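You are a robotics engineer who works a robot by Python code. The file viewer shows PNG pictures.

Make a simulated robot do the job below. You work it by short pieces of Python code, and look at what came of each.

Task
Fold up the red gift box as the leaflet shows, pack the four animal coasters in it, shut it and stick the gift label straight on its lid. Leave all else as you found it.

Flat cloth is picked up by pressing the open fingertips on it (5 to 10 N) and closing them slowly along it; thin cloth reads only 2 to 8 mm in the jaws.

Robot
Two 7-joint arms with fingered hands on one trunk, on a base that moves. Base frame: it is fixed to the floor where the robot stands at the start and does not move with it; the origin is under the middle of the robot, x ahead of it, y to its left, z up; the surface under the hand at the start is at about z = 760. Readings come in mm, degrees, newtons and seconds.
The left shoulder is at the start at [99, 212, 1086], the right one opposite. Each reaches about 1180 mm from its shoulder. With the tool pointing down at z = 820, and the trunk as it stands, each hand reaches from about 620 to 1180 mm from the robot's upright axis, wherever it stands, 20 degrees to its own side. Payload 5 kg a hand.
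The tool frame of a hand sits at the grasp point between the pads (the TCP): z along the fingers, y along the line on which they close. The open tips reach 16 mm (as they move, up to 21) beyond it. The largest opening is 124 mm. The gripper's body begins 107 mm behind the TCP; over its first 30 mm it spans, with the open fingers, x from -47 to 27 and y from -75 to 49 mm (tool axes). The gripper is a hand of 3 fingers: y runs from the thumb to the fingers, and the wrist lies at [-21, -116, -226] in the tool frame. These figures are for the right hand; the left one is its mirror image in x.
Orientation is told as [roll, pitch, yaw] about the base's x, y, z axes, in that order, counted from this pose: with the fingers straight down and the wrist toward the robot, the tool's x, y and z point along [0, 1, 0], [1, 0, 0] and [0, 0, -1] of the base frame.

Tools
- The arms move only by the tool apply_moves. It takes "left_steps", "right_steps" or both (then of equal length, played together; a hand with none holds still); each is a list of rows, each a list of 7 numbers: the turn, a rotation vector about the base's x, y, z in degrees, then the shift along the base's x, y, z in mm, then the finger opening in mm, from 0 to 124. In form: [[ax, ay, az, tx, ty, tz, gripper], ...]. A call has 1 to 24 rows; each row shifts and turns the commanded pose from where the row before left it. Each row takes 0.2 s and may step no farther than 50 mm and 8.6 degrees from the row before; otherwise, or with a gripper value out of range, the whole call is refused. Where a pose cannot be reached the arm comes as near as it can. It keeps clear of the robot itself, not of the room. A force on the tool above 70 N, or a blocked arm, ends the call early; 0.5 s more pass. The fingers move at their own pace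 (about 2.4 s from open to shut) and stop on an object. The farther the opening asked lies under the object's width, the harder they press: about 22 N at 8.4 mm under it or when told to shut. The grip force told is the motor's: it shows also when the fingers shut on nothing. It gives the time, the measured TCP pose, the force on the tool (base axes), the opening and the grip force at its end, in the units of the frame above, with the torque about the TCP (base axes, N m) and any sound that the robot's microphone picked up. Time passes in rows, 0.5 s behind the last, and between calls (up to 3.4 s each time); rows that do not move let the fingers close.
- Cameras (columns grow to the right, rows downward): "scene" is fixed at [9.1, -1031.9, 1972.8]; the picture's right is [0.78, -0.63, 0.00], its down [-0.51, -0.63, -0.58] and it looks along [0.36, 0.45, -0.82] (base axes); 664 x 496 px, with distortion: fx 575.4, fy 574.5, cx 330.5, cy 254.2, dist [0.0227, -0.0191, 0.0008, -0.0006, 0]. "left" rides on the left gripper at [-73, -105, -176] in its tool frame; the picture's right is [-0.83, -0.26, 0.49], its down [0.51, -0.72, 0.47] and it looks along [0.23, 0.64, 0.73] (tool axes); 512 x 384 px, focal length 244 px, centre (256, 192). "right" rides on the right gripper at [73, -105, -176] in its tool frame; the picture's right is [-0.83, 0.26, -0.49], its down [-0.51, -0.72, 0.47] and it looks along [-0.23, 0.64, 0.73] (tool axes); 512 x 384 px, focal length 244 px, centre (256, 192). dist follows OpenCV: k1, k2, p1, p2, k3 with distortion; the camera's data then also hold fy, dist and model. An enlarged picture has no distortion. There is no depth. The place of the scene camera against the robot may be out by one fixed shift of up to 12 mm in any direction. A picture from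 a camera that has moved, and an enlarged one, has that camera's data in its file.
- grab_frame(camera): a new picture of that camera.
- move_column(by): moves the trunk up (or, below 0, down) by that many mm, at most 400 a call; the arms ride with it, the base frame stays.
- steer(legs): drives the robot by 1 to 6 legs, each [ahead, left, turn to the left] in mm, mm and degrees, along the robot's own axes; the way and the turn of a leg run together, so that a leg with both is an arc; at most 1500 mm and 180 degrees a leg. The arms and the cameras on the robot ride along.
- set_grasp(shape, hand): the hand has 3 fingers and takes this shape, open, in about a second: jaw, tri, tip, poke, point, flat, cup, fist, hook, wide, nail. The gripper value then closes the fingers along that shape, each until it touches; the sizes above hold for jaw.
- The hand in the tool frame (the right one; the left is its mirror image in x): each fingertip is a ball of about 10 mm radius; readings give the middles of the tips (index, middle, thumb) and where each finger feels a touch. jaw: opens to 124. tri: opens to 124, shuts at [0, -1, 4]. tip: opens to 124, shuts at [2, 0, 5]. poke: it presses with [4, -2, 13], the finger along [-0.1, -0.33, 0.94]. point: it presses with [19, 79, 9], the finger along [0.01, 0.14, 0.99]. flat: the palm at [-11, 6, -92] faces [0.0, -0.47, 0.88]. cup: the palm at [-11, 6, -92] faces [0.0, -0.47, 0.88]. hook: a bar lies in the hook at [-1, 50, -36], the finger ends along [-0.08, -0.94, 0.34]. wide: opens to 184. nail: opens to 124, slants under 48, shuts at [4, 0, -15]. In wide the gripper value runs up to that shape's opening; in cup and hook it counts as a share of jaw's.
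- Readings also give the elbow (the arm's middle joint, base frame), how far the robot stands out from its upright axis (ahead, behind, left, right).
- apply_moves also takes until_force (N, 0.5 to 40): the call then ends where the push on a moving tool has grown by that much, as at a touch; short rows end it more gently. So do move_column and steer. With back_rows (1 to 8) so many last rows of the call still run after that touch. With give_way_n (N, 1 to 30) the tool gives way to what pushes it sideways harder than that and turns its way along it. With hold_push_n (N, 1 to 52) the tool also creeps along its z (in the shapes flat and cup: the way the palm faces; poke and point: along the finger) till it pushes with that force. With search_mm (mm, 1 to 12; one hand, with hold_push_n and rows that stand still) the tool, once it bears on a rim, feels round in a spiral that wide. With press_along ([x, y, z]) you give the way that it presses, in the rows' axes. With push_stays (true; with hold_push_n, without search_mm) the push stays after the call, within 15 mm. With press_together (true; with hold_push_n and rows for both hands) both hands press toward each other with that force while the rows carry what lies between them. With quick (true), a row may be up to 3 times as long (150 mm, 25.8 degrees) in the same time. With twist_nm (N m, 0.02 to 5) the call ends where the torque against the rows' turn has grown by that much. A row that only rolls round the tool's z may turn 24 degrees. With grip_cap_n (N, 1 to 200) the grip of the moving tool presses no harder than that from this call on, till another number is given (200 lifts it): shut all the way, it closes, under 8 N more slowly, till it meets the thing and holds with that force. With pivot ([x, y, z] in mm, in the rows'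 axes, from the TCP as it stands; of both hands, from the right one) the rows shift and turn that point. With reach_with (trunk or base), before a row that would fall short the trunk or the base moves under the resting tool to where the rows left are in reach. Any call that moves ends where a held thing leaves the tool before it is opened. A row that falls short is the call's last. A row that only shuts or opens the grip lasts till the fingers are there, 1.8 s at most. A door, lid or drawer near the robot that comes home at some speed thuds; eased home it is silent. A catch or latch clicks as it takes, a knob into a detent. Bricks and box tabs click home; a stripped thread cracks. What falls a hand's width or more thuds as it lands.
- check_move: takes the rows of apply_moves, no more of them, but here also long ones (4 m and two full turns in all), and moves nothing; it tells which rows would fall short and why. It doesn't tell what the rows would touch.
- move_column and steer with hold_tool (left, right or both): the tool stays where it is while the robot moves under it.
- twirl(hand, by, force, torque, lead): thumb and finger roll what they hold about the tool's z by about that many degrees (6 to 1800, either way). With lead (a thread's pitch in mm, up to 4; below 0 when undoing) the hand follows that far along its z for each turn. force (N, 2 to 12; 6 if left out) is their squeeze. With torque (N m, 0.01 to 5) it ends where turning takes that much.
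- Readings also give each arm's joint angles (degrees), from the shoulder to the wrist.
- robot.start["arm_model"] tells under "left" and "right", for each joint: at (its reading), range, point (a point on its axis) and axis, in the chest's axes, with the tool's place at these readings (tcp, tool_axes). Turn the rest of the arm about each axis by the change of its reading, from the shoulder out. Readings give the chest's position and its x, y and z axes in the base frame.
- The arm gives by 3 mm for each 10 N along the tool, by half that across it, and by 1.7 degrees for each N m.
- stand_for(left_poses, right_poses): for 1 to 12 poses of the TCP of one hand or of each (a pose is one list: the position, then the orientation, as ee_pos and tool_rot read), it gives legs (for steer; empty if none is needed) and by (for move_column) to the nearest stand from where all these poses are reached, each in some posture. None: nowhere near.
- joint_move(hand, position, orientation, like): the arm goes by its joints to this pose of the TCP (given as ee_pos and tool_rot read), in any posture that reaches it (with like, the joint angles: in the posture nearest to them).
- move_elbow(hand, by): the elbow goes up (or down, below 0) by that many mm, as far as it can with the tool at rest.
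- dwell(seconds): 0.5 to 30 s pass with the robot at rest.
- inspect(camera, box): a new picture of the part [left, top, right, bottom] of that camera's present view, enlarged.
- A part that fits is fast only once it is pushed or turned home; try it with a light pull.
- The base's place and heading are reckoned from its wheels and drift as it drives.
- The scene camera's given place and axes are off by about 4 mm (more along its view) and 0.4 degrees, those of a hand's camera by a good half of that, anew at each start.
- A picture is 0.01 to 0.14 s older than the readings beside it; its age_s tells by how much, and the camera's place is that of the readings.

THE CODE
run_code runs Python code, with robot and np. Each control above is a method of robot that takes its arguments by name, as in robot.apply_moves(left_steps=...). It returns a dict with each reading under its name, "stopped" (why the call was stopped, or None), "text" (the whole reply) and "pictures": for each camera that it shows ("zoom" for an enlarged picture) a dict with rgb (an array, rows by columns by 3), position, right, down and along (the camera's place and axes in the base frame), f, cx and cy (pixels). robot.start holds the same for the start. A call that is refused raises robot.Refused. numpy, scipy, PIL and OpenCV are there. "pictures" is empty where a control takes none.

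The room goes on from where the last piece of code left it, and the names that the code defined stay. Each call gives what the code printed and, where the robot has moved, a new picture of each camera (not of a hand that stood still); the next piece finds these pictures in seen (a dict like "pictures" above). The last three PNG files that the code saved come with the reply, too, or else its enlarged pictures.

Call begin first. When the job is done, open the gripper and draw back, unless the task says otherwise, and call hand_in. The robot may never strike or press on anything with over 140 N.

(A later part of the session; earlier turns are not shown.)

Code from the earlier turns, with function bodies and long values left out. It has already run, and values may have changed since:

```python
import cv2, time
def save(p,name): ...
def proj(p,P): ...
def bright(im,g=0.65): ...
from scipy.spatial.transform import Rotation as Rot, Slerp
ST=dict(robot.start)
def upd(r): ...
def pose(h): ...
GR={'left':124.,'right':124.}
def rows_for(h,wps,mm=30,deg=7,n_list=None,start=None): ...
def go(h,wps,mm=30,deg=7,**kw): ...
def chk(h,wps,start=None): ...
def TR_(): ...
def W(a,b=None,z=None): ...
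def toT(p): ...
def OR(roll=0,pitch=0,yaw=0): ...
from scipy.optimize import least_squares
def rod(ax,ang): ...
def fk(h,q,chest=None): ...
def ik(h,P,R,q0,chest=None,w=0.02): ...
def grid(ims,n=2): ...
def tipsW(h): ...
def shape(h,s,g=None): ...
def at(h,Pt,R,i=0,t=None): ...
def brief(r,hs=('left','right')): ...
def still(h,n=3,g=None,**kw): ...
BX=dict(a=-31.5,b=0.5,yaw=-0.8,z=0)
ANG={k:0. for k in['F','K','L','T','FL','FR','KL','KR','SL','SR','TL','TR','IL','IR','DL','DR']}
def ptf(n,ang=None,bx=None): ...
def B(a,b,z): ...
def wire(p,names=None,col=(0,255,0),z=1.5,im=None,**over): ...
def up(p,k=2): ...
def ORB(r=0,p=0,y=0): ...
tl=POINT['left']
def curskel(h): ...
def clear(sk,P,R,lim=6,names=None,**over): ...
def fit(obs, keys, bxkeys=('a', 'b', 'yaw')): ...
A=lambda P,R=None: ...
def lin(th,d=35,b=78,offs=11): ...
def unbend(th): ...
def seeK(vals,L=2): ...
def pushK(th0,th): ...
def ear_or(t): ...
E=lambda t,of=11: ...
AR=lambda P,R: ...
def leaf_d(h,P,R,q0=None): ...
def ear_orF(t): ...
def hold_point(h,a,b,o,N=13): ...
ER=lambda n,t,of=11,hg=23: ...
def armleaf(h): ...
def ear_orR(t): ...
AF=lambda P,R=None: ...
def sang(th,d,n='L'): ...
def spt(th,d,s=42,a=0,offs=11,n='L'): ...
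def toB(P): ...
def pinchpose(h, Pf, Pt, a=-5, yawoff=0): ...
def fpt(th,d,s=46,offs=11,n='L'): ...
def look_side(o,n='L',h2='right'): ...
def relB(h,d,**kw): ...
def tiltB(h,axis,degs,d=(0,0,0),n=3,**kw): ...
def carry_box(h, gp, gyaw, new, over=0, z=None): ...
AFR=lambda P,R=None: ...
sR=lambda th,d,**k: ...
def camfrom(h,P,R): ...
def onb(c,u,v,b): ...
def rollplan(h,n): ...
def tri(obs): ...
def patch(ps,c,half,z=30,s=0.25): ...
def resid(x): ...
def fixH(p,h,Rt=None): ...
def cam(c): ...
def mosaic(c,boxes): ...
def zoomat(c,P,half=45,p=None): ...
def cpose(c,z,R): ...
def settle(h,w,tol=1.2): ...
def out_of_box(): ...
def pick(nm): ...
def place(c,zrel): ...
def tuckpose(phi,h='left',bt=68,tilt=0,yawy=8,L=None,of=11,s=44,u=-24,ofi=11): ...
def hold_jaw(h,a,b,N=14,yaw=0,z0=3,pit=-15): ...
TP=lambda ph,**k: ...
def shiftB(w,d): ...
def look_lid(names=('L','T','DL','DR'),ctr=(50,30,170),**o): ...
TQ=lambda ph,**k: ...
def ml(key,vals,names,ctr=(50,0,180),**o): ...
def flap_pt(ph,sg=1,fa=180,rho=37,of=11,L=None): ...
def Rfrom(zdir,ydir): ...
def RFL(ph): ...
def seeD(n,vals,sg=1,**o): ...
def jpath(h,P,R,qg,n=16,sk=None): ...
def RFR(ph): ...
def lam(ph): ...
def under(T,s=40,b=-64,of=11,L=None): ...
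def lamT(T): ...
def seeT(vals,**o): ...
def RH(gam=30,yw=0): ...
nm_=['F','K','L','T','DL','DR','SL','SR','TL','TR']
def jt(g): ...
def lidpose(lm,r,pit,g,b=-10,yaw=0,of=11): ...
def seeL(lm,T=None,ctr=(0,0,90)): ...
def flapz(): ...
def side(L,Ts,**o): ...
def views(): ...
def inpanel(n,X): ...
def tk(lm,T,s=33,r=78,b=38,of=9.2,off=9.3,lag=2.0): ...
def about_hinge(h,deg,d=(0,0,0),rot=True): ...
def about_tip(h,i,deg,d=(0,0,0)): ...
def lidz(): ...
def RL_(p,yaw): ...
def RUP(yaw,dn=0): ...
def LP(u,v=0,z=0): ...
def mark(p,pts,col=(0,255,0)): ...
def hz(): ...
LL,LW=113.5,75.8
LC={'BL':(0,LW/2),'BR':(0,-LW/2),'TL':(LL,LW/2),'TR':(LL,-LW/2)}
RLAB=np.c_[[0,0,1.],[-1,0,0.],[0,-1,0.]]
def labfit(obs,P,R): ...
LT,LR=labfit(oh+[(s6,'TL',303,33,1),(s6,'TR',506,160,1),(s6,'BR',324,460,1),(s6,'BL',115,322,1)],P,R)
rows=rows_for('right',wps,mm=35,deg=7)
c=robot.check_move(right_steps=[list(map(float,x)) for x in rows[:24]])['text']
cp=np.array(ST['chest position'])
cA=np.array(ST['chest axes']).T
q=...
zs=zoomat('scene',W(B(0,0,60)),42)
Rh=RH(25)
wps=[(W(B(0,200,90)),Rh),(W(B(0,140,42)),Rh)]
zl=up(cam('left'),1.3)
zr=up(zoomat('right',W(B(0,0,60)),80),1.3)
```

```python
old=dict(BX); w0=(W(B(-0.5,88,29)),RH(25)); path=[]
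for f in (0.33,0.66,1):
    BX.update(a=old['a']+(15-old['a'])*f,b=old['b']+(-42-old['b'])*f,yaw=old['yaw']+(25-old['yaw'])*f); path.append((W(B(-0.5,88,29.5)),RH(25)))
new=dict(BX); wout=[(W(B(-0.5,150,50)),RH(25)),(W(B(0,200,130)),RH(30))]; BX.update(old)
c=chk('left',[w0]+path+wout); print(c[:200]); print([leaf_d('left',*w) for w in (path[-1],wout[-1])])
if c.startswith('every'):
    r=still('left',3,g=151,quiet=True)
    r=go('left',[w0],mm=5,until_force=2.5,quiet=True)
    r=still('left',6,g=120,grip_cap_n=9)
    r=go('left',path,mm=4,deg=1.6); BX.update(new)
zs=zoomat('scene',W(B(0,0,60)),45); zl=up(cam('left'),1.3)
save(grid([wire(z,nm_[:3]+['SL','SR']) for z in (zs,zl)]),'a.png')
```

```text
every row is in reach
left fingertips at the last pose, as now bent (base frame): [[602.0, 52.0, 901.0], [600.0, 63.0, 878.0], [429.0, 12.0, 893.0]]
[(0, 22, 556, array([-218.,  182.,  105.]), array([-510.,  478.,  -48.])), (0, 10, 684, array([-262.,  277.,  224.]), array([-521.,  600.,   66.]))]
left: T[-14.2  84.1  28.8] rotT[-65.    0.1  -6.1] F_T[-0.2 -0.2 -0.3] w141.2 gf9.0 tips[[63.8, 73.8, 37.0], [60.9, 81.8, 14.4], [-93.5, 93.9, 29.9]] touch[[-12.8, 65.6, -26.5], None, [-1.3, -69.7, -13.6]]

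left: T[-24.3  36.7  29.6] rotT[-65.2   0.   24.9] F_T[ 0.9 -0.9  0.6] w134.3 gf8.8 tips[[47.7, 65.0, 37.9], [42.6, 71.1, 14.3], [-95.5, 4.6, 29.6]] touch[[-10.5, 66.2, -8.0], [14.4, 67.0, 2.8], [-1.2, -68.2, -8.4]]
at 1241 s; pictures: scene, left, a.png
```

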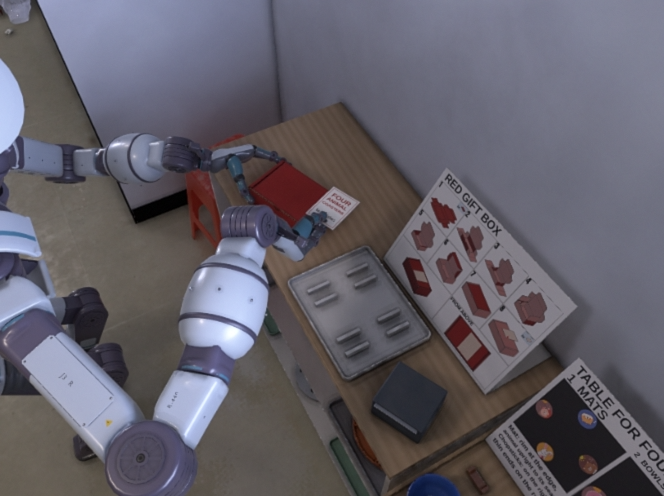

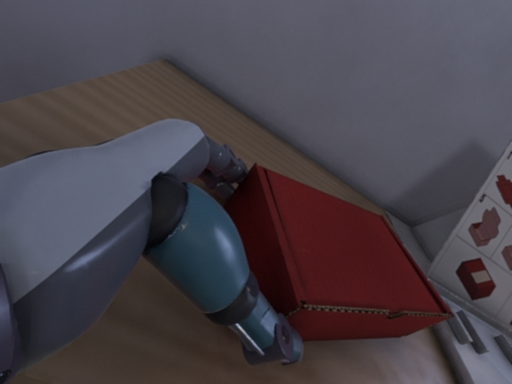

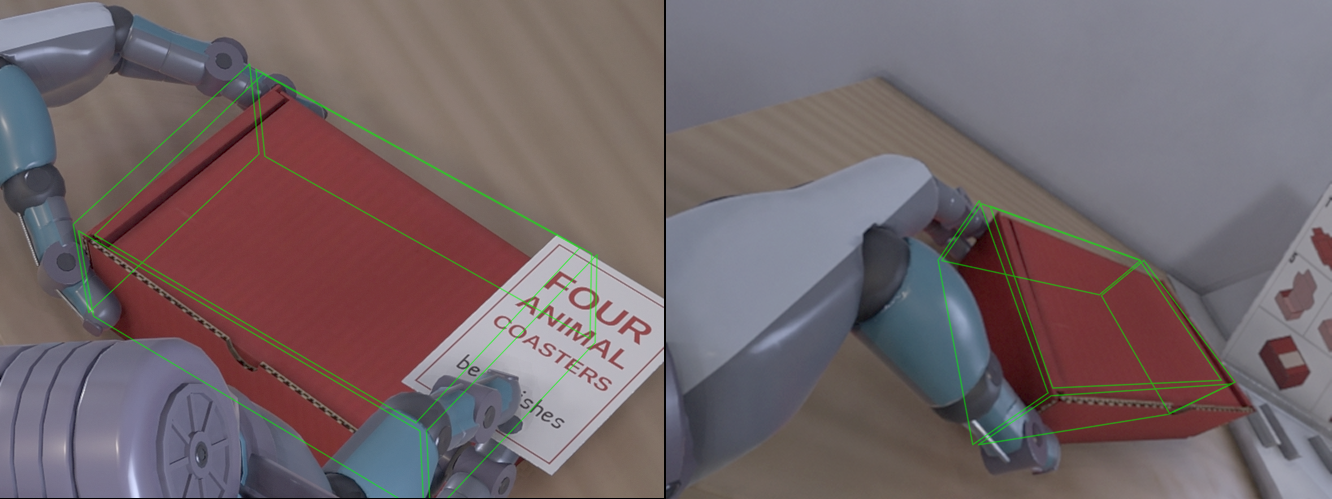

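```python
r=still('left',5,g=170,grip_cap_n=200,quiet=True)
r=go('left',[(W(B(-0.5,145,48)),RH(25)),(W(-10,150,150),RH(35,-35))],mm=10,deg=4); print(ST['left_joint angles'],toT(ST['left_elbow']))
r=go('right',[(W(-20,-380,200),RUP(25,12))],mm=20,deg=4,quiet=True)
BX.update(a=12,b=-56,yaw=20.5)
zs=zoomat('scene',W(B(0,0,50)),42); zl=up(zoomat('left',W(B(0,0,50)),85),1.3)
save(grid([zs,zl]),'a.png'); save(grid([wire(z,nm_[:3]+['SL','SR']) for z in (zs,zl)]),'b.png')
```

```text
left: T[-10.5 150.8 150.9] rotT[-55.   -0.3 -10.1] F_T[0.9 0.9 0.1] w170.9 gf0.1 tips[[82.5, 139.8, 165.9], [86.2, 151.7, 145.5], [-103.1, 178.6, 158.2]] touchNone

[84.8, 55.7, -43.6, 107.6, 93.7, -46.2, 42.8] [-442.2  611.9  152. ]
at 1249 s; pictures: scene, right, left, a.png, b.png
```

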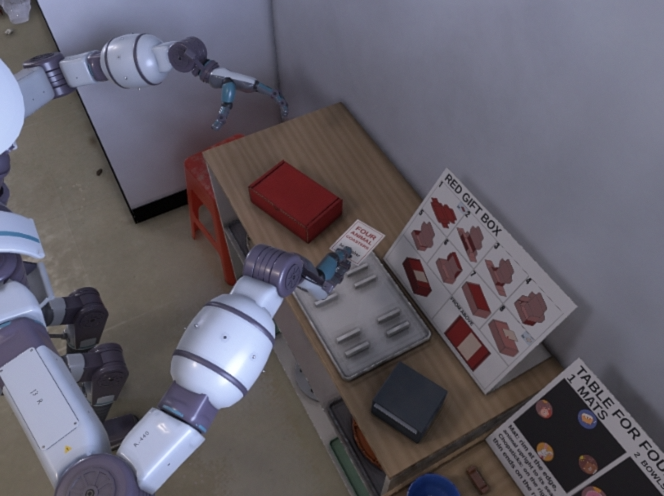

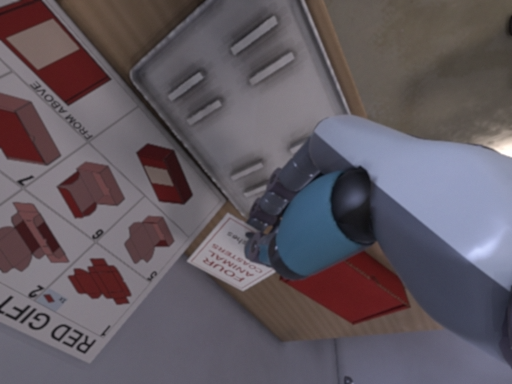

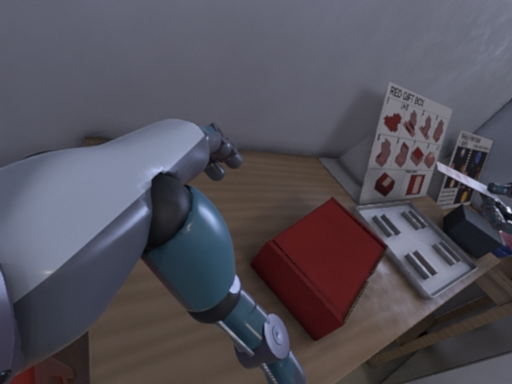

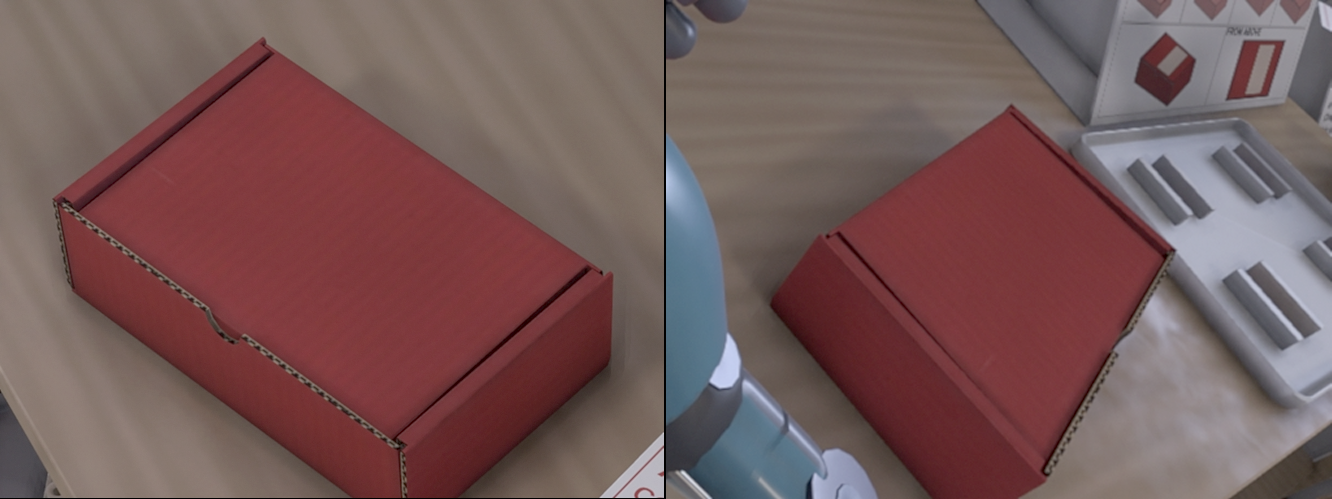

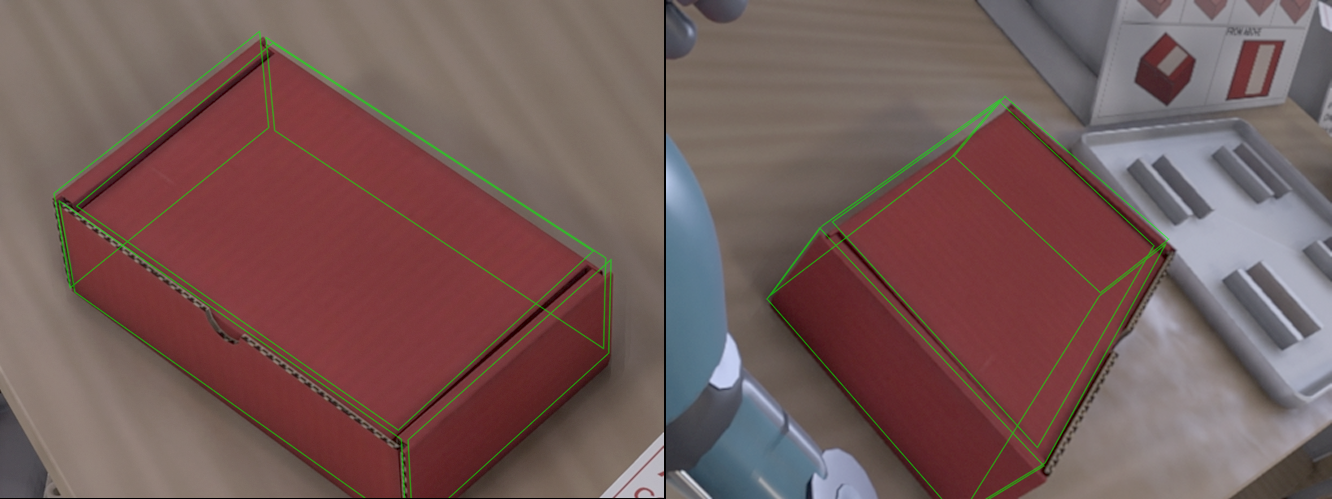

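```python
obs=[(zs,'F',-129,104,65,204),(zs,'F',-129,-104,400,445),(zs,'K',129,104,266,44),(zs,'K',129,-104,600,272),
(zl,'F',-129,104,1047-666,470),(zl,'F',-129,-104,1173-666,254),(zl,'K',129,104,829-666,236),(zl,'K',129,-104,1010-666,108)]
fit(obs,['F']); ANG['F']=90.5
def labpose(th=16,h=0,da=0,db=0,dyaw=0,droll=0):
    Rb,_=ptf('B'); t=np.radians(th)
    Rl=Rb@rod(np.array([0,0,1.]),np.radians(dyaw))@rod(np.array([0,1.,0]),t)@rod(np.array([1.,0,0]),np.radians(droll))
    far=B(57+da,-19.6+db,67+h); o=far-Rl@np.array([LL,0,0])
    R=TR_()@Rl@LR.T; return (W(o)-R@LT,R)
sk=curskel('right')
for th in (13,16,19):
    w=labpose(th); q,e,mg=ik('right',*w,np.array([117.4,50.8,-77.9,129.7,-121.8,75,55.7])); print(th,toB(toT(w[0])).round(1),q.round(0),clear(sk,*w,8,names=['F','L','SR']))
wps=[labpose(17,90,db=-110),labpose(17,60),labpose(17,15)]
c=chk('right',wps); print(c[:100])
if c.startswith('every'):
    r=go('right',wps[:2],mm=15,deg=3,quiet=True); r=go('right',wps[2:],mm=5,until_force=1.5); settle('right',wps[2]); print(ST['right_joint angles'])
def labpts():
    P,R=pose('right'); return [toT(P+R@(LT+LR@np.array([*LC[n],0.]))) for n in ('BL','BR','TR','TL')]
def poly(im,p,pts,col):
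    uv=proj(p,np.array([W(x) for x in pts])); cv2.polylines(im,[np.round(uv*8).astype(np.int32)],True,col,1,cv2.LINE_AA,3); return im
def tgt(): return [B(-56.5,18.3,63),B(-56.5,-57.5,63),B(57,-57.5,66.8),B(57,18.3,66.8)]
def lookl():
    V=(zoomat('scene',W(B(0,-10,60)),40),up(zoomat('left',W(B(0,-10,60)),70),1.3),up(zoomat('right',W(B(10,-30,60)),85),1.3))
    return V,grid([poly(poly(wire(z,['F','K','SL','SR']),z,labpts(),(255,255,0)),z,tgt(),(0,255,255)) for z in V])
V,im=lookl(); save(im,'a.png')
```

```text
{'a': np.float64(6.5), 'b': np.float64(-60.0), 'yaw': np.float64(19.5), 'F': np.float64(93.0)} [-3.4 -0.5 -2.5  0.7 -1.3  0.7 -0.8 -0.2  0.3 -2.3 -0.5 -3.1  1.2 -2.5  0.7 -1.6]
13 [-43.9 -21.8  90.9] [ 115.   51.  -85.  127. -129.   76.   60.] {'mid2-F': -10, 'mid3-F': -7, 'mid2-L': -6, 'mid3-L': -6, 'idx2-F': 0, 'idx3-F': 1, 'idx2-L': 3, 'idx3-L': 3}
16 [-42.5 -21.8  96.1] [ 117.   50.  -86.  126. -124.   77.   58.] {'mid2-F': -4, 'mid3-F': -2, 'mid2-L': 0, 'mid3-L': 0, 'idx2-F': 7, 'idx3-F': 7}
19 [-40.9 -21.8 101.3] [ 120.   49.  -86.  124. -120.   78.   57.] {'mid2-F': 2, 'mid3-F': 4, 'mid2-L': 6, 'mid3-L': 6}
every row is in reach
right fingertips at the last pose, as now bent (base frame): [[519.0, -218.0, 
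right: T[-26.9 -94.7 112.5] rotT[   9.2   66.9 -152. ] F_T[ 0.  -0.1  0.6] w0.0 gf11.9 tips[[-23.1, -104.3, 105.7], [-30.9, -79.9, 103.4], [-20.4, -92.3, 119.7]] touch[[9.1, 1.1, 4.0], [-14.3, -0.3, 4.9], [0.1, 0.5, 2.8]]

[116.5, 49.9, -81.1, 125.9, -121.3, 80.7, 56.4]
at 1256 s; pictures: scene, right, a.png
```

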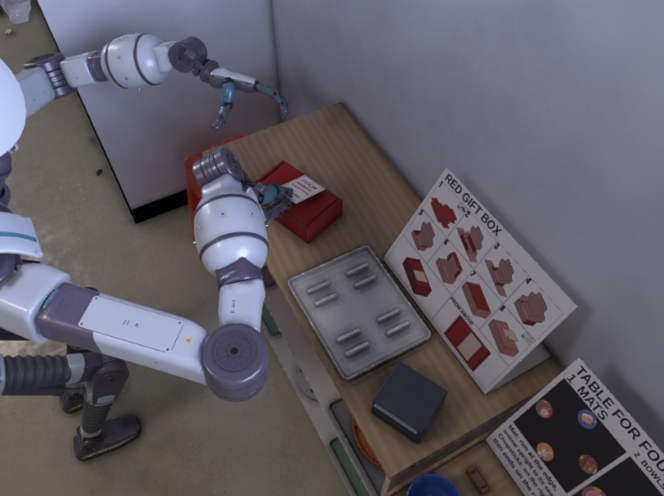

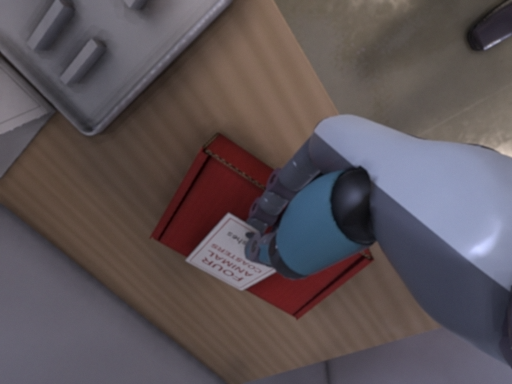

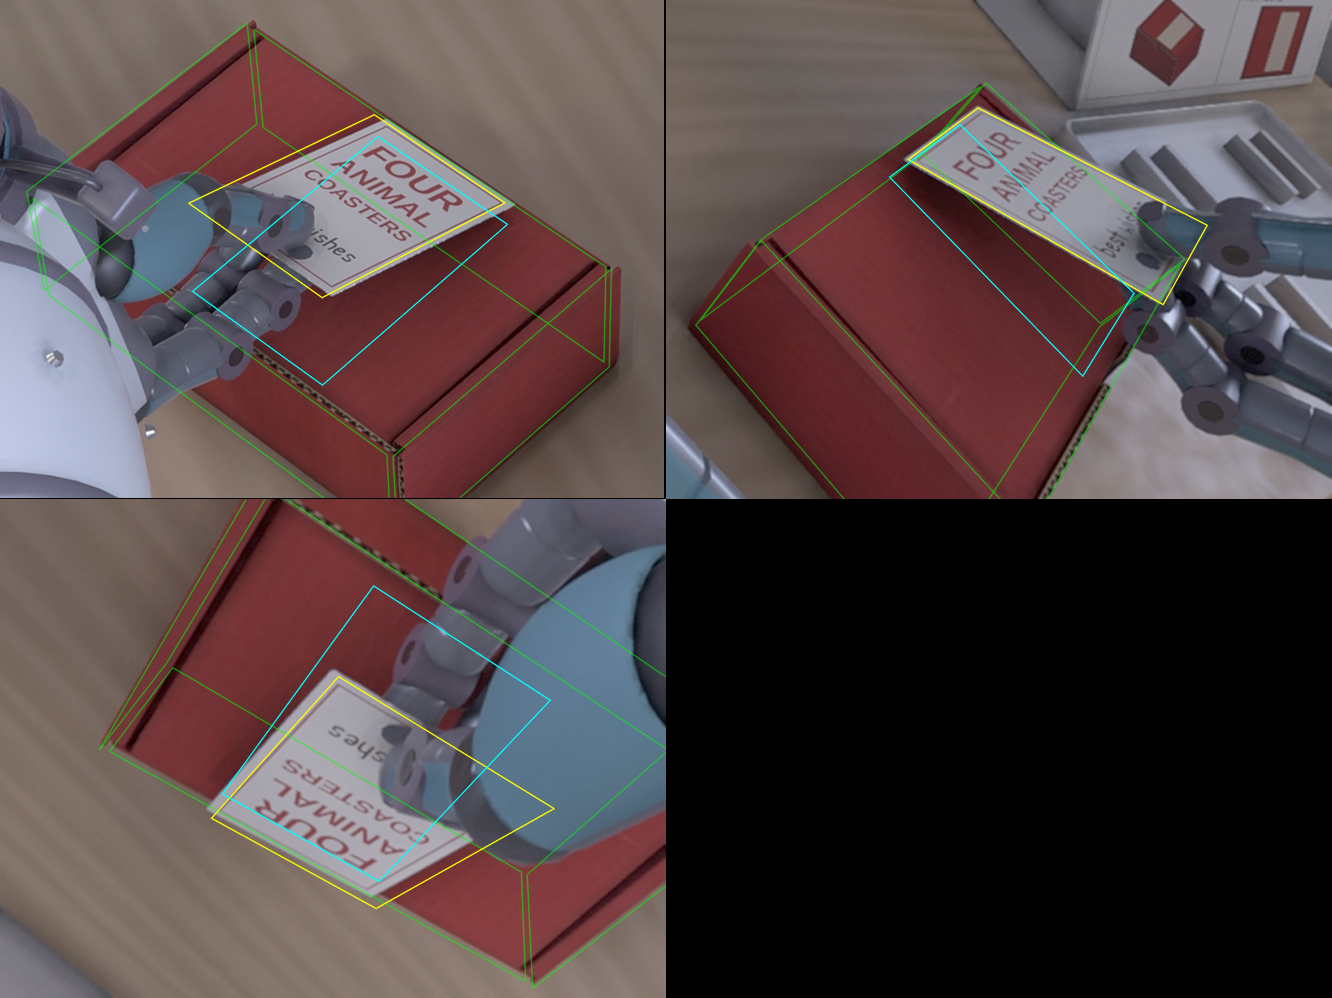

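```python
Vs=up(zoomat('scene',W(B(5,-5,60)),42),1.8); Vl=up(zoomat('left',W(B(0,5,60)),85),2.2); Vr=up(fixH(robot.inspect(camera='right',box=[135,125,395,320])['pictures']['zoom'],'right'),2.2)
save(bright(Vs['rgb']),'a.png'); save(bright(Vl['rgb']),'b.png'); save(bright(Vr['rgb']),'c.png')
```

```text
at 1256 s; pictures: a.png, b.png, c.png
```

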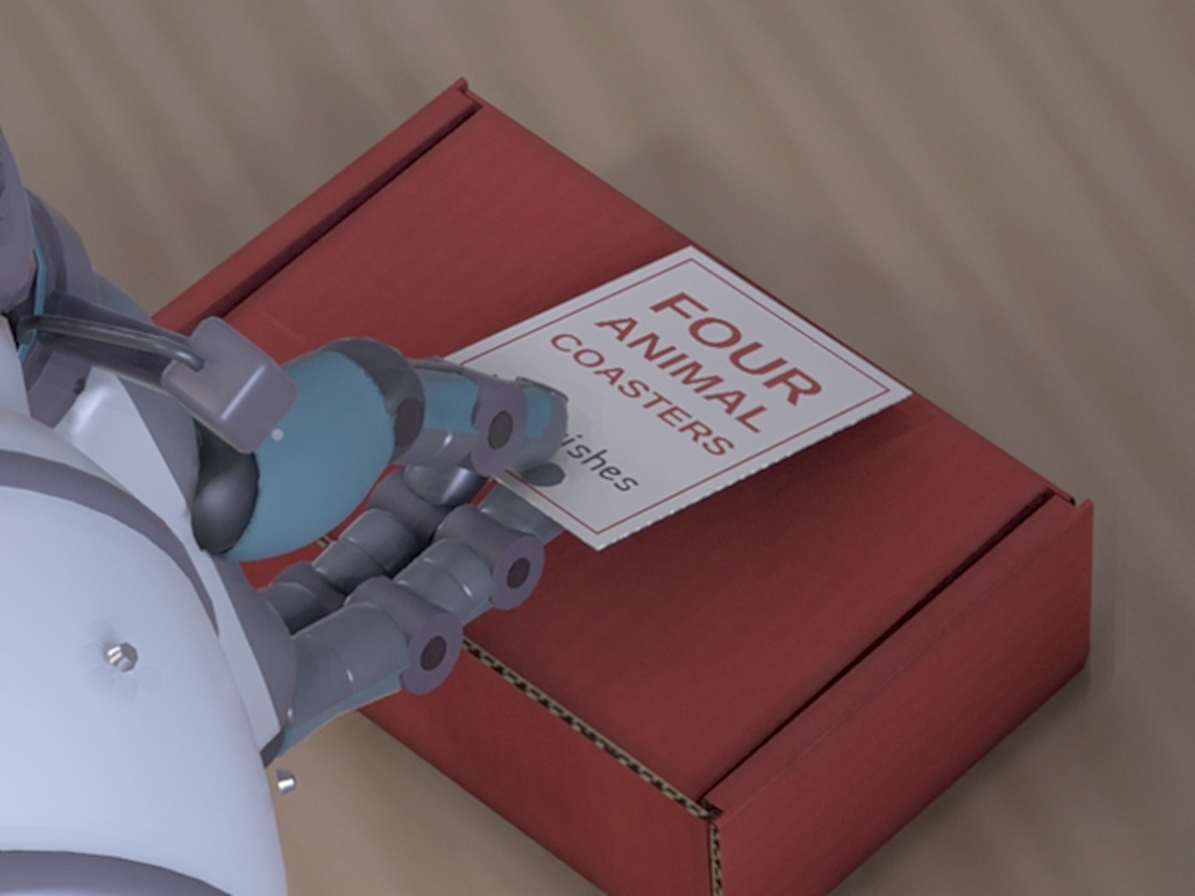

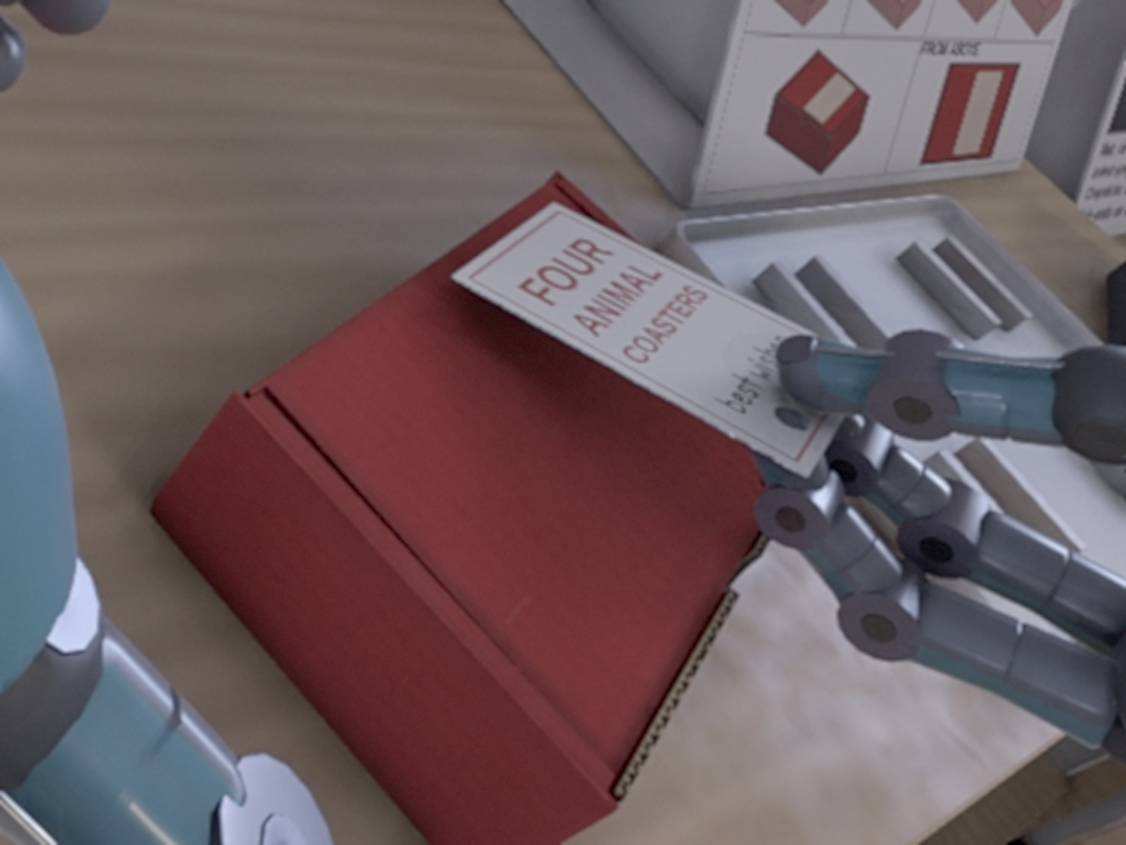

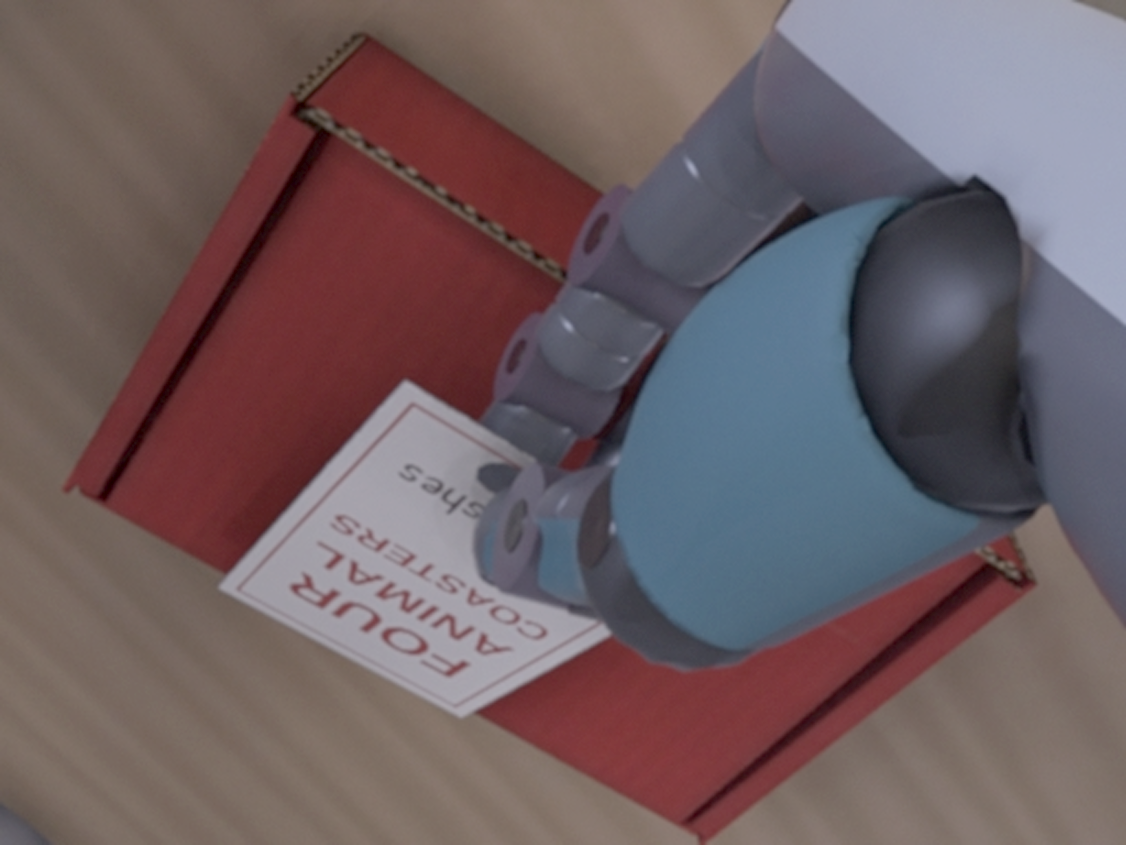

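```python
def jfit(boxobs,labobs,cams,verbose=True):
    P,R=pose('right')
    def unpack(x):
        Rb=Rot.from_euler('z',x[2],degrees=True).as_matrix(); tb=np.array([x[0],x[1],0.])
        ea,eb,ez,fa,fz=x[3:8]
        F={'EBL':(ea,eb,ez),'EBR':(ea,-eb,ez),'EBL0':(ea,eb,1),'EBR0':(ea,-eb,1),'EFR0':(-ea,-eb+1.5,1),'EFL0':(-ea,eb-1.5,1),'FL':(fa,104,fz),'FR':(fa,-104,fz)}
        Rl=Rot.from_rotvec(x[11:14],degrees=True).as_matrix()@RLAB
        return Rb,tb,F,x[8:11],Rl
    def f(x):
        Rb,tb,F,lt,Rl=unpack(x); e=[]
        off={c:(x[14+3*i:17+3*i]) for i,c in enumerate(('scene','left'))}; off['right']=np.zeros(3)
        for c,n,u,v in boxobs+labobs:
            p=cams[c]
            X=W(tb+Rb@np.array(F[n],float)) if n in F else P+R@(lt+Rl@np.array([*LC[n],0.]))
            X=X+off[c]; z=(X-p['position'])@np.array(p['along']); e+=list((proj(p,X)-[u,v])*z/p['f'])
        e+=list(x[14:20]/6)+[(x[3]-67)/2,(x[4]-109)/2,(x[5]-68)/2,(x[6]+66)/3,(x[7]-66)/2,(np.array([0,0,4.])-lt)@Rl[:,2]/2]
        return e
    s=least_squares(f,np.r_[BX['a'],BX['b'],BX['yaw'],67,109,68,-66,66,LT,Rot.from_matrix(LR@RLAB.T).as_rotvec(degrees=True),np.zeros(6)])
    if verbose: print(s.x.round(1)); print(np.round(s.fun,1))
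    Rb,tb,F,lt,Rl=unpack(s.x); BX.update(a=s.x[0],b=s.x[1],yaw=s.x[2]); return lt,Rl
cams={'scene':Vs,'left':Vl,'right':Vr}
bo=[('scene','EBL',463,78),('scene','EBR',1092,500),('scene','FR',709,812),('scene','EBR0',1087,664),
('left','EBL',234,393),('left','EBL0',151,511),('left','EBR',559,171),('left','FL',620,797),
('right','EBR',63,490),('right','EBL',703,843),('right','FR',302,110),('right','FL',1024,578),('right','EFR0',360,33)]
lo=[('scene','TL',692,246),('scene','TR',913,393),('scene','BR',597,550),('left','TL',451,276),('left','TR',553,203),('left','BL',808,477),('right','BR',405,379),('right','TR',220,587),('right','TL',462,716)]
LT,LR=jfit(bo,lo,cams); print([toB(x).round(1) for x in labpts()])
for th in (15,17,19):
    w=labpose(th); print(th,toB(toT(w[0])).round(1),clear(curskel('right'),*w,8,names=['F','L']))
```

```text
[  7.  -60.4  19.7  66.1 108.1  65.6 -67.3  65.5   0.3   2.7 -10.2   4.9  -0.5   2.5   4.5   0.4   1.1   1.1   5.2   2.4]
[-0.3  0.1 -0.1  0.  -0.1 -0.1  0.1  0.7  0.9  0.2 -0.9  0.5 -0.6 -0.5  0.5 -0.9 -0.4  0.2 -0.2  0.2  0.6 -0.2 -0.5 -0.2  0.8  0.2 -0.3 -0.3  0.2  0.1  0.4
 -0.4  0.3  0.3 -0.   0.2 -0.   0.2  0.2  0.2 -0.5 -0.3 -0.1  0.3  0.7  0.1  0.2  0.2  0.9  0.4 -0.4 -0.4 -1.2 -0.4 -0.2  0.7]
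[array([-53.5,  16.9, 113.3]), array([-54.2, -58.9, 114.7]), array([ 53.7, -60.6,  79.7]), array([54.5, 15.2, 78.3])]
15 [-42.1 -19.3  95.4] {'mid2-F': -5, 'mid3-F': -2, 'mid2-L': -1, 'mid3-L': -1, 'idx2-F': 6, 'idx3-F': 7}
17 [-41.1 -19.3  98.9] {'mid2-F': -1, 'mid3-F': 2, 'mid2-L': 3, 'mid3-L': 3}
19 [-39.9 -19.3 102.3] {'mid2-F': 3, 'mid3-F': 6, 'mid2-L': 7, 'mid3-L': 7}
at 1256 s; pictures: none, as the robot has not moved
```

```python
def labpose(th=18.5,h=0,da=0,db=0,dyaw=0,droll=0):
    Rb,_=ptf('B'); t=np.radians(th)
    Rl=Rb@rod(np.array([0,0,1.]),np.radians(dyaw))@rod(np.array([0,1.,0]),t)@rod(np.array([1.,0,0]),np.radians(droll))
    far=B(56.7+da,-19.6+db,66+h); o=far-Rl@np.array([LL,0,0])
    R=TR_()@Rl@LR.T; return (W(o)-R@LT,R)
shape('left','point'); GR['left']=0; r=still('left',4,quiet=True); print(ST['left_fingertips'])
RP_=ORB(0,-18,-92)
wl=[A(B(60,120,150),ORB(-15,-15,-65)),A(B(58,40,125),RP_),A(B(53,-19.6,110),RP_)]
c=chk('left',wl+[A(B(53,-19.6,78),RP_)]); print(c[:100],[leaf_d('left',*w) for w in wl])
# distance between the two hands
def handdist(wl_,wr_):
    a=curskel('left'); b=curskel('right'); Pa=wl_[0]+a[1]@wl_[1].T; Pb=wr_[0]+b[1]@wr_[1].T
    D=np.linalg.norm(Pa[:,None]-Pb[None],axis=2)-a[2][:,None]-b[2][None]; i,j=np.unravel_index(D.argmin(),D.shape); return round(D.min()),a[0][i],b[0][j]
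print([handdist(w,labpose(h=4)) for w in wl+[A(B(53,-19.6,78),RP_)]])
if c.startswith('every'):
    r=go('left',wl,mm=12,deg=5)
    w=labpose(h=5); r=go('right',[w],mm=2,deg=1,until_force=1.5); settle('right',w,0.8)
V,im=lookl(); save(im,'a.png'); print([toB(x).round(1) for x in labpts()])
```

```text
left point [[-18.7, 81.0, -1.6], [14.5, -10.3, -63.0], [-26.7, 47.4, -25.7]]
[[-18.4, 76.2, 0.0], [14.6, -9.1, -70.8], [-22.5, 37.0, -32.9]]
every row is in reach
left fingertips at the last pose, as now bent (base frame): [[612.0, -192.0, 8 [(0, 36, 645, array([-77., 313., 300.]), array([-398.,  587.,  164.])), (0, 51, 552, array([  9., 251., 279.]), array([-327.,  504.,  139.])), (0, 54, 490, array([ 25., 193., 264.]), array([-301.,  464.,  133.]))]
[(150, np.str_('idx3'), np.str_('mid3')), (92, np.str_('idx3'), np.str_('thb3')), (68, np.str_('idx3'), np.str_('thb3')), (69, np.str_('idx2'), np.str_('thb3'))]
left: T[62.  14.9 84.6] rotT[ -0.  -17.7 -72.4] F_T[-1.  -0.1  0.6] w119.0 gf0.0 tips[[66.4, -59.8, 107.8], [66.7, 48.1, 149.3], [48.1, -15.9, 127.2]] touchNone

right: T[-25.5 -91.6 105.5] rotT[   7.3   66.4 -153.3] F_T[ 0.3 -0.7 -0.1] w0.0 gf12.0 tips[[-21.7, -100.6, 96.8], [-29.8, -76.7, 96.6], [-19.8, -90.0, 111.1]] touch[[9.4, 0.6, 3.3], [-14.8, 0.0, 4.2], [-0.7, -0.2, 4.3]]

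[array([-50.6,  17.7, 107. ]), array([-50.5, -58.1, 106.5]), array([ 57.2, -57.7,  70.6]), array([57.1, 18.1, 71.1])]
at 1266 s; pictures: scene, right, left, a.png
```

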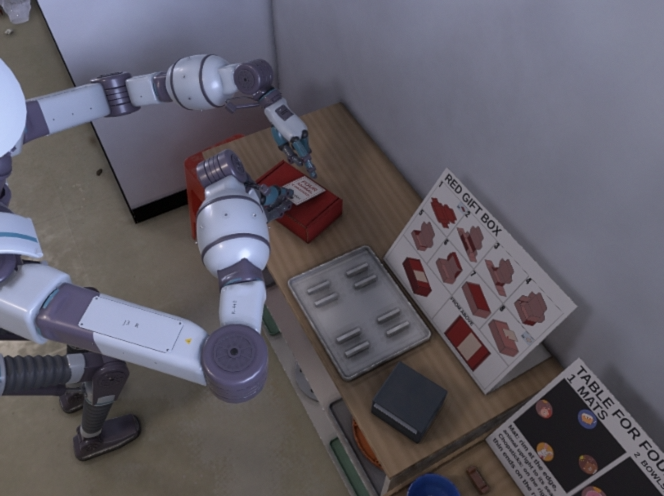

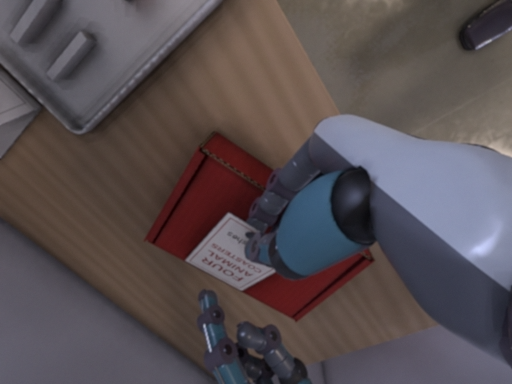

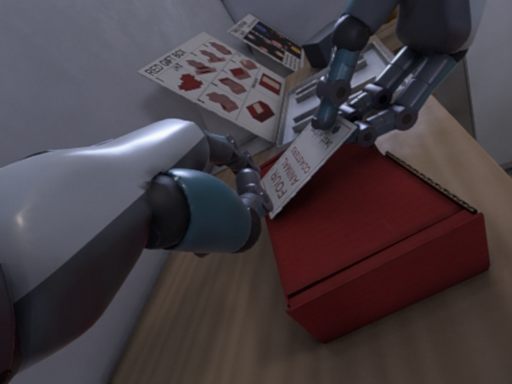

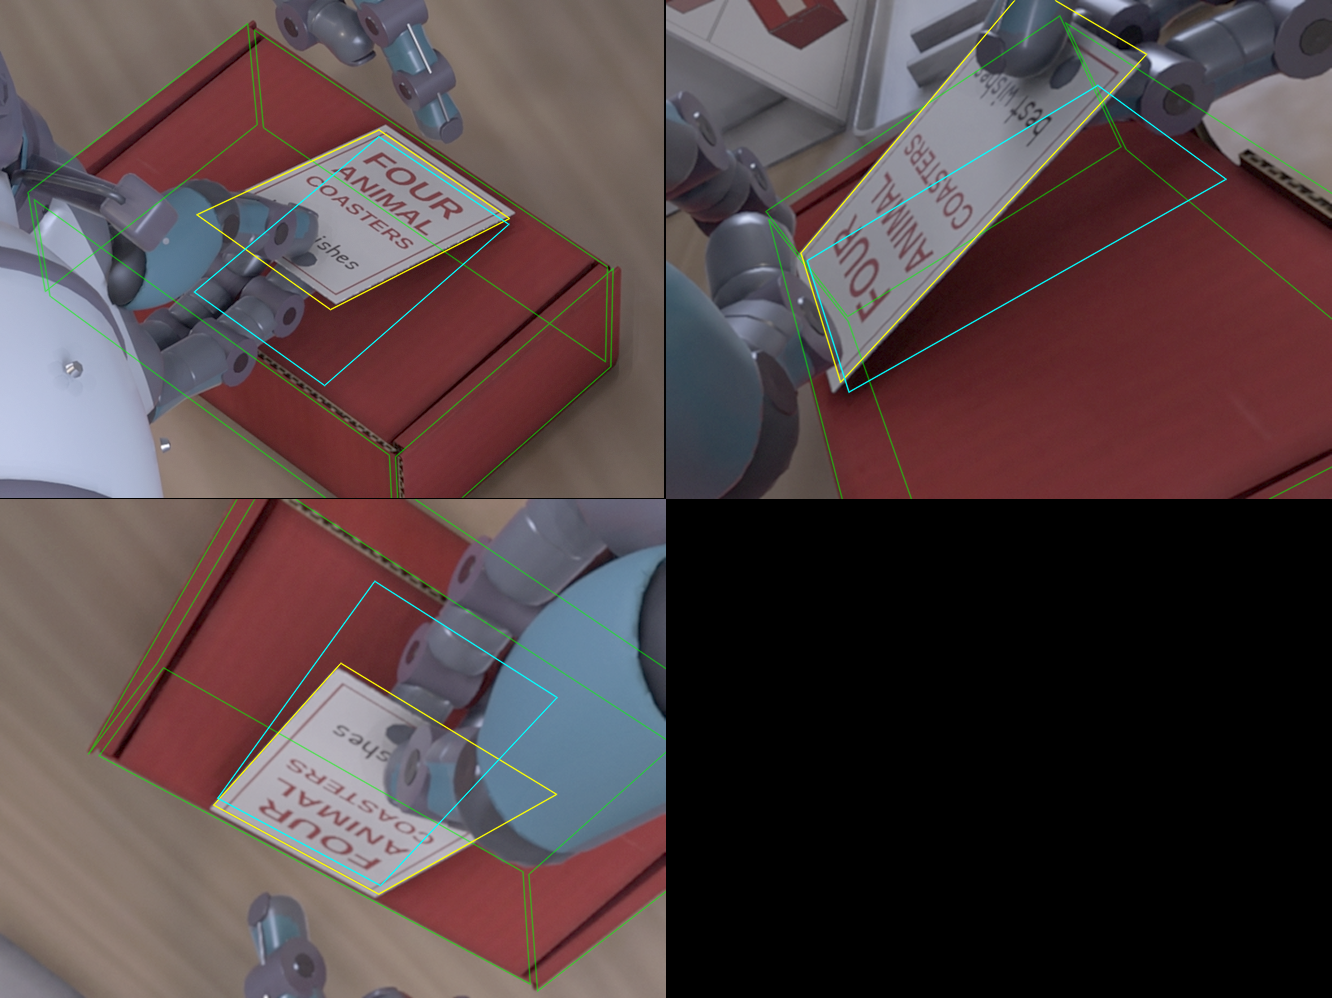

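```python
def big():
    Vs=up(zoomat('scene',W(B(5,-5,60)),42),1.8); Vl=up(fixH(robot.inspect(camera='left',box=[250,110,510,305])['pictures']['zoom'],'left'),2.2); Vr=up(fixH(robot.inspect(camera='right',box=[130,127,390,322])['pictures']['zoom'],'right'),2.2)
    save(bright(Vs['rgb']),'a.png'); save(bright(Vl['rgb']),'b.png'); save(bright(Vr['rgb']),'c.png'); return {'scene':Vs,'left':Vl,'right':Vr}
cams=big()
```

```text
at 1266 s; pictures: a.png, b.png, c.png
```

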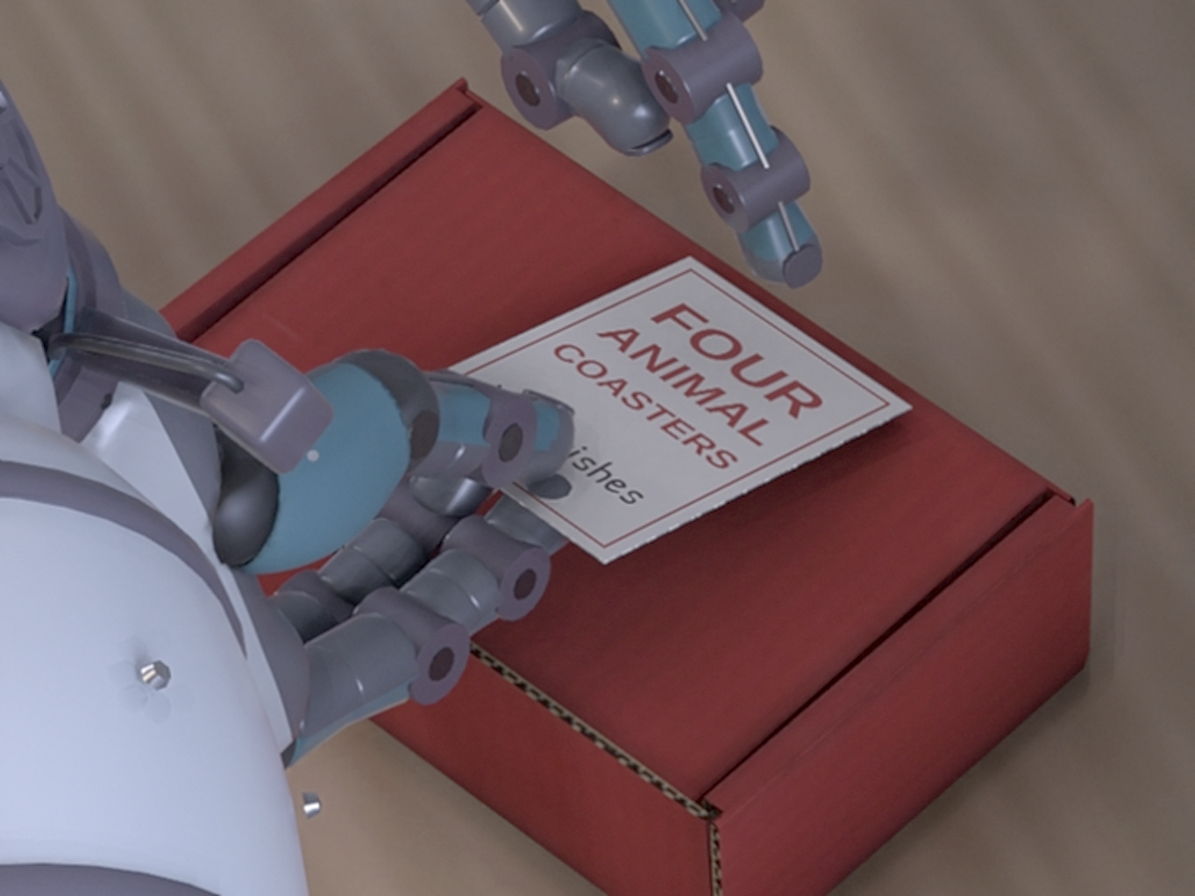

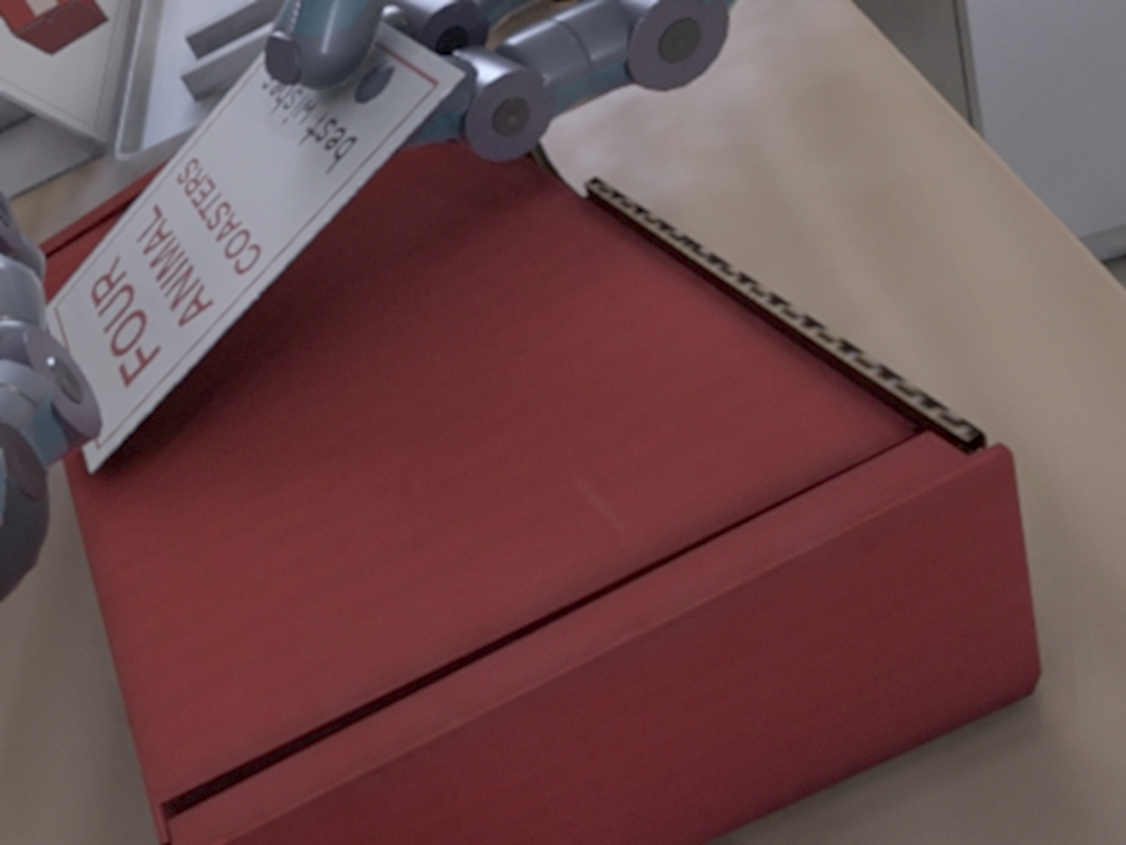

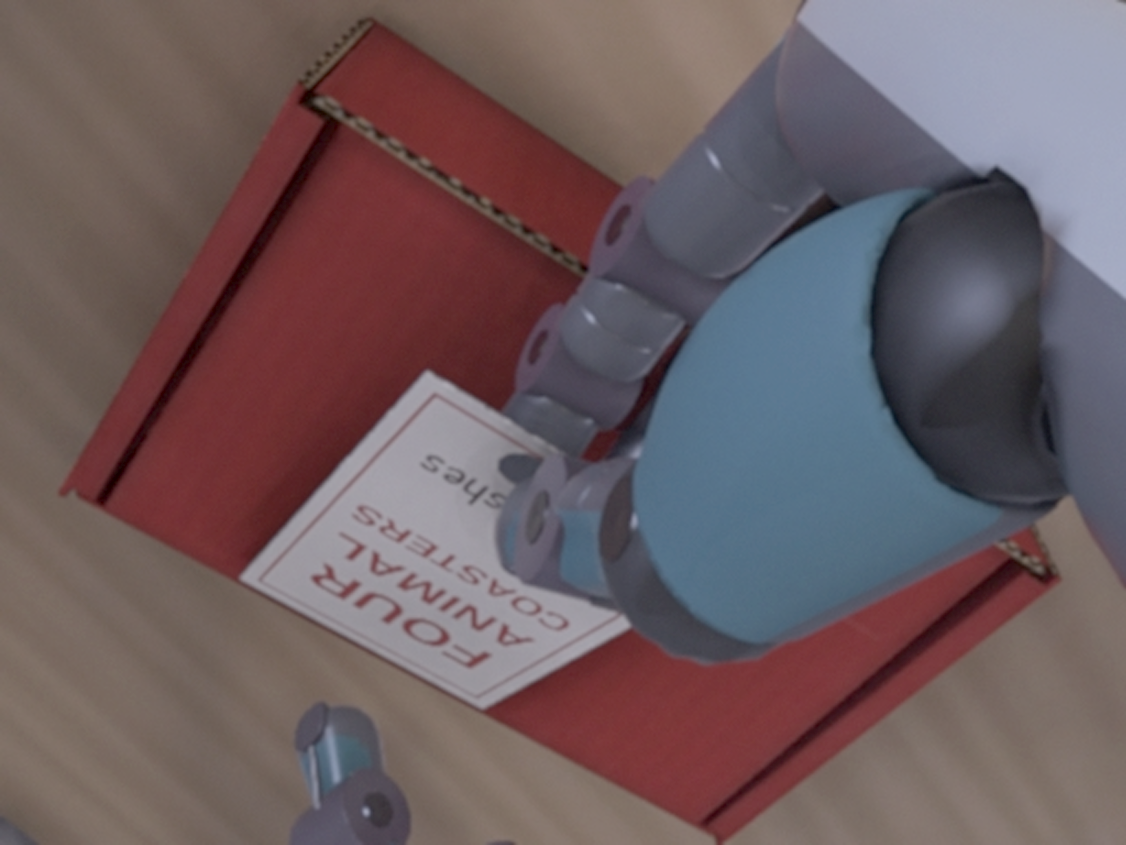

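```python
bo=[('scene','EBL',463,78),('scene','EBR',1092,500),('scene','FR',709,812),('scene','EBR0',1087,664),
('left','FL',975,436),('left','EFL0',1039,683),
('right','EBR',60,493),('right','EBL',719,843),('right','FR',310,98),('right','FL',1047,572),('right','EFR0',370,18)]
lo=[('scene','TL',690,256),('scene','TR',912,409),('scene','BR',606,563),('left','TL',90,472),('left','BL',466,73),('right','BR',428,369),('right','TR',240,578),('right','TL',484,709)]
LT,LR=jfit(bo,lo,cams); print([toB(x).round(1) for x in labpts()])
print(toB(toT(tipsW('left')[0])), tri([(cams['scene'],783,250),(cams['right'],340,742)]), toT(tipsW('left')[0]))
```

```text
[  8.8 -59.7  19.8  67.2 108.2  65.5 -66.4  65.6   0.3   1.7  -8.6   4.9  -0.4   2.8   2.2   0.6  -0.2  -0.    4.    0.5]
[-0.4  0.3  0.  -0.1  0.1 -0.1  0.2  0.5  0.3 -0.4 -0.7  0.4 -0.2  0.7  0.2  0.2  0.4  0.4 -0.4 -0.1  0.5 -0.8 -0.1 -0.3  0.1 -0.3 -0.1 -0.   0.1  0.3  0.3
 -0.3 -0.2  0.2  0.  -0.4 -0.4 -0.   0.4  0.1 -0.  -0.   0.7  0.1  0.1 -0.4 -1.2 -0.1 -0.2  0.3]
[array([-50.4,  17.8, 107.5]), array([-50.9, -58. , 106.6]), array([ 56.8, -58.2,  70.8]), array([57.3, 17.6, 71.6])]
[ 54.2 -19.9 107.8] (array([ 66.9, -59.8, 103.5]), [0.2, 0.2]) [ 66.5 -60.1 107.8]
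at 1266 s; pictures: none, as the robot has not moved
```

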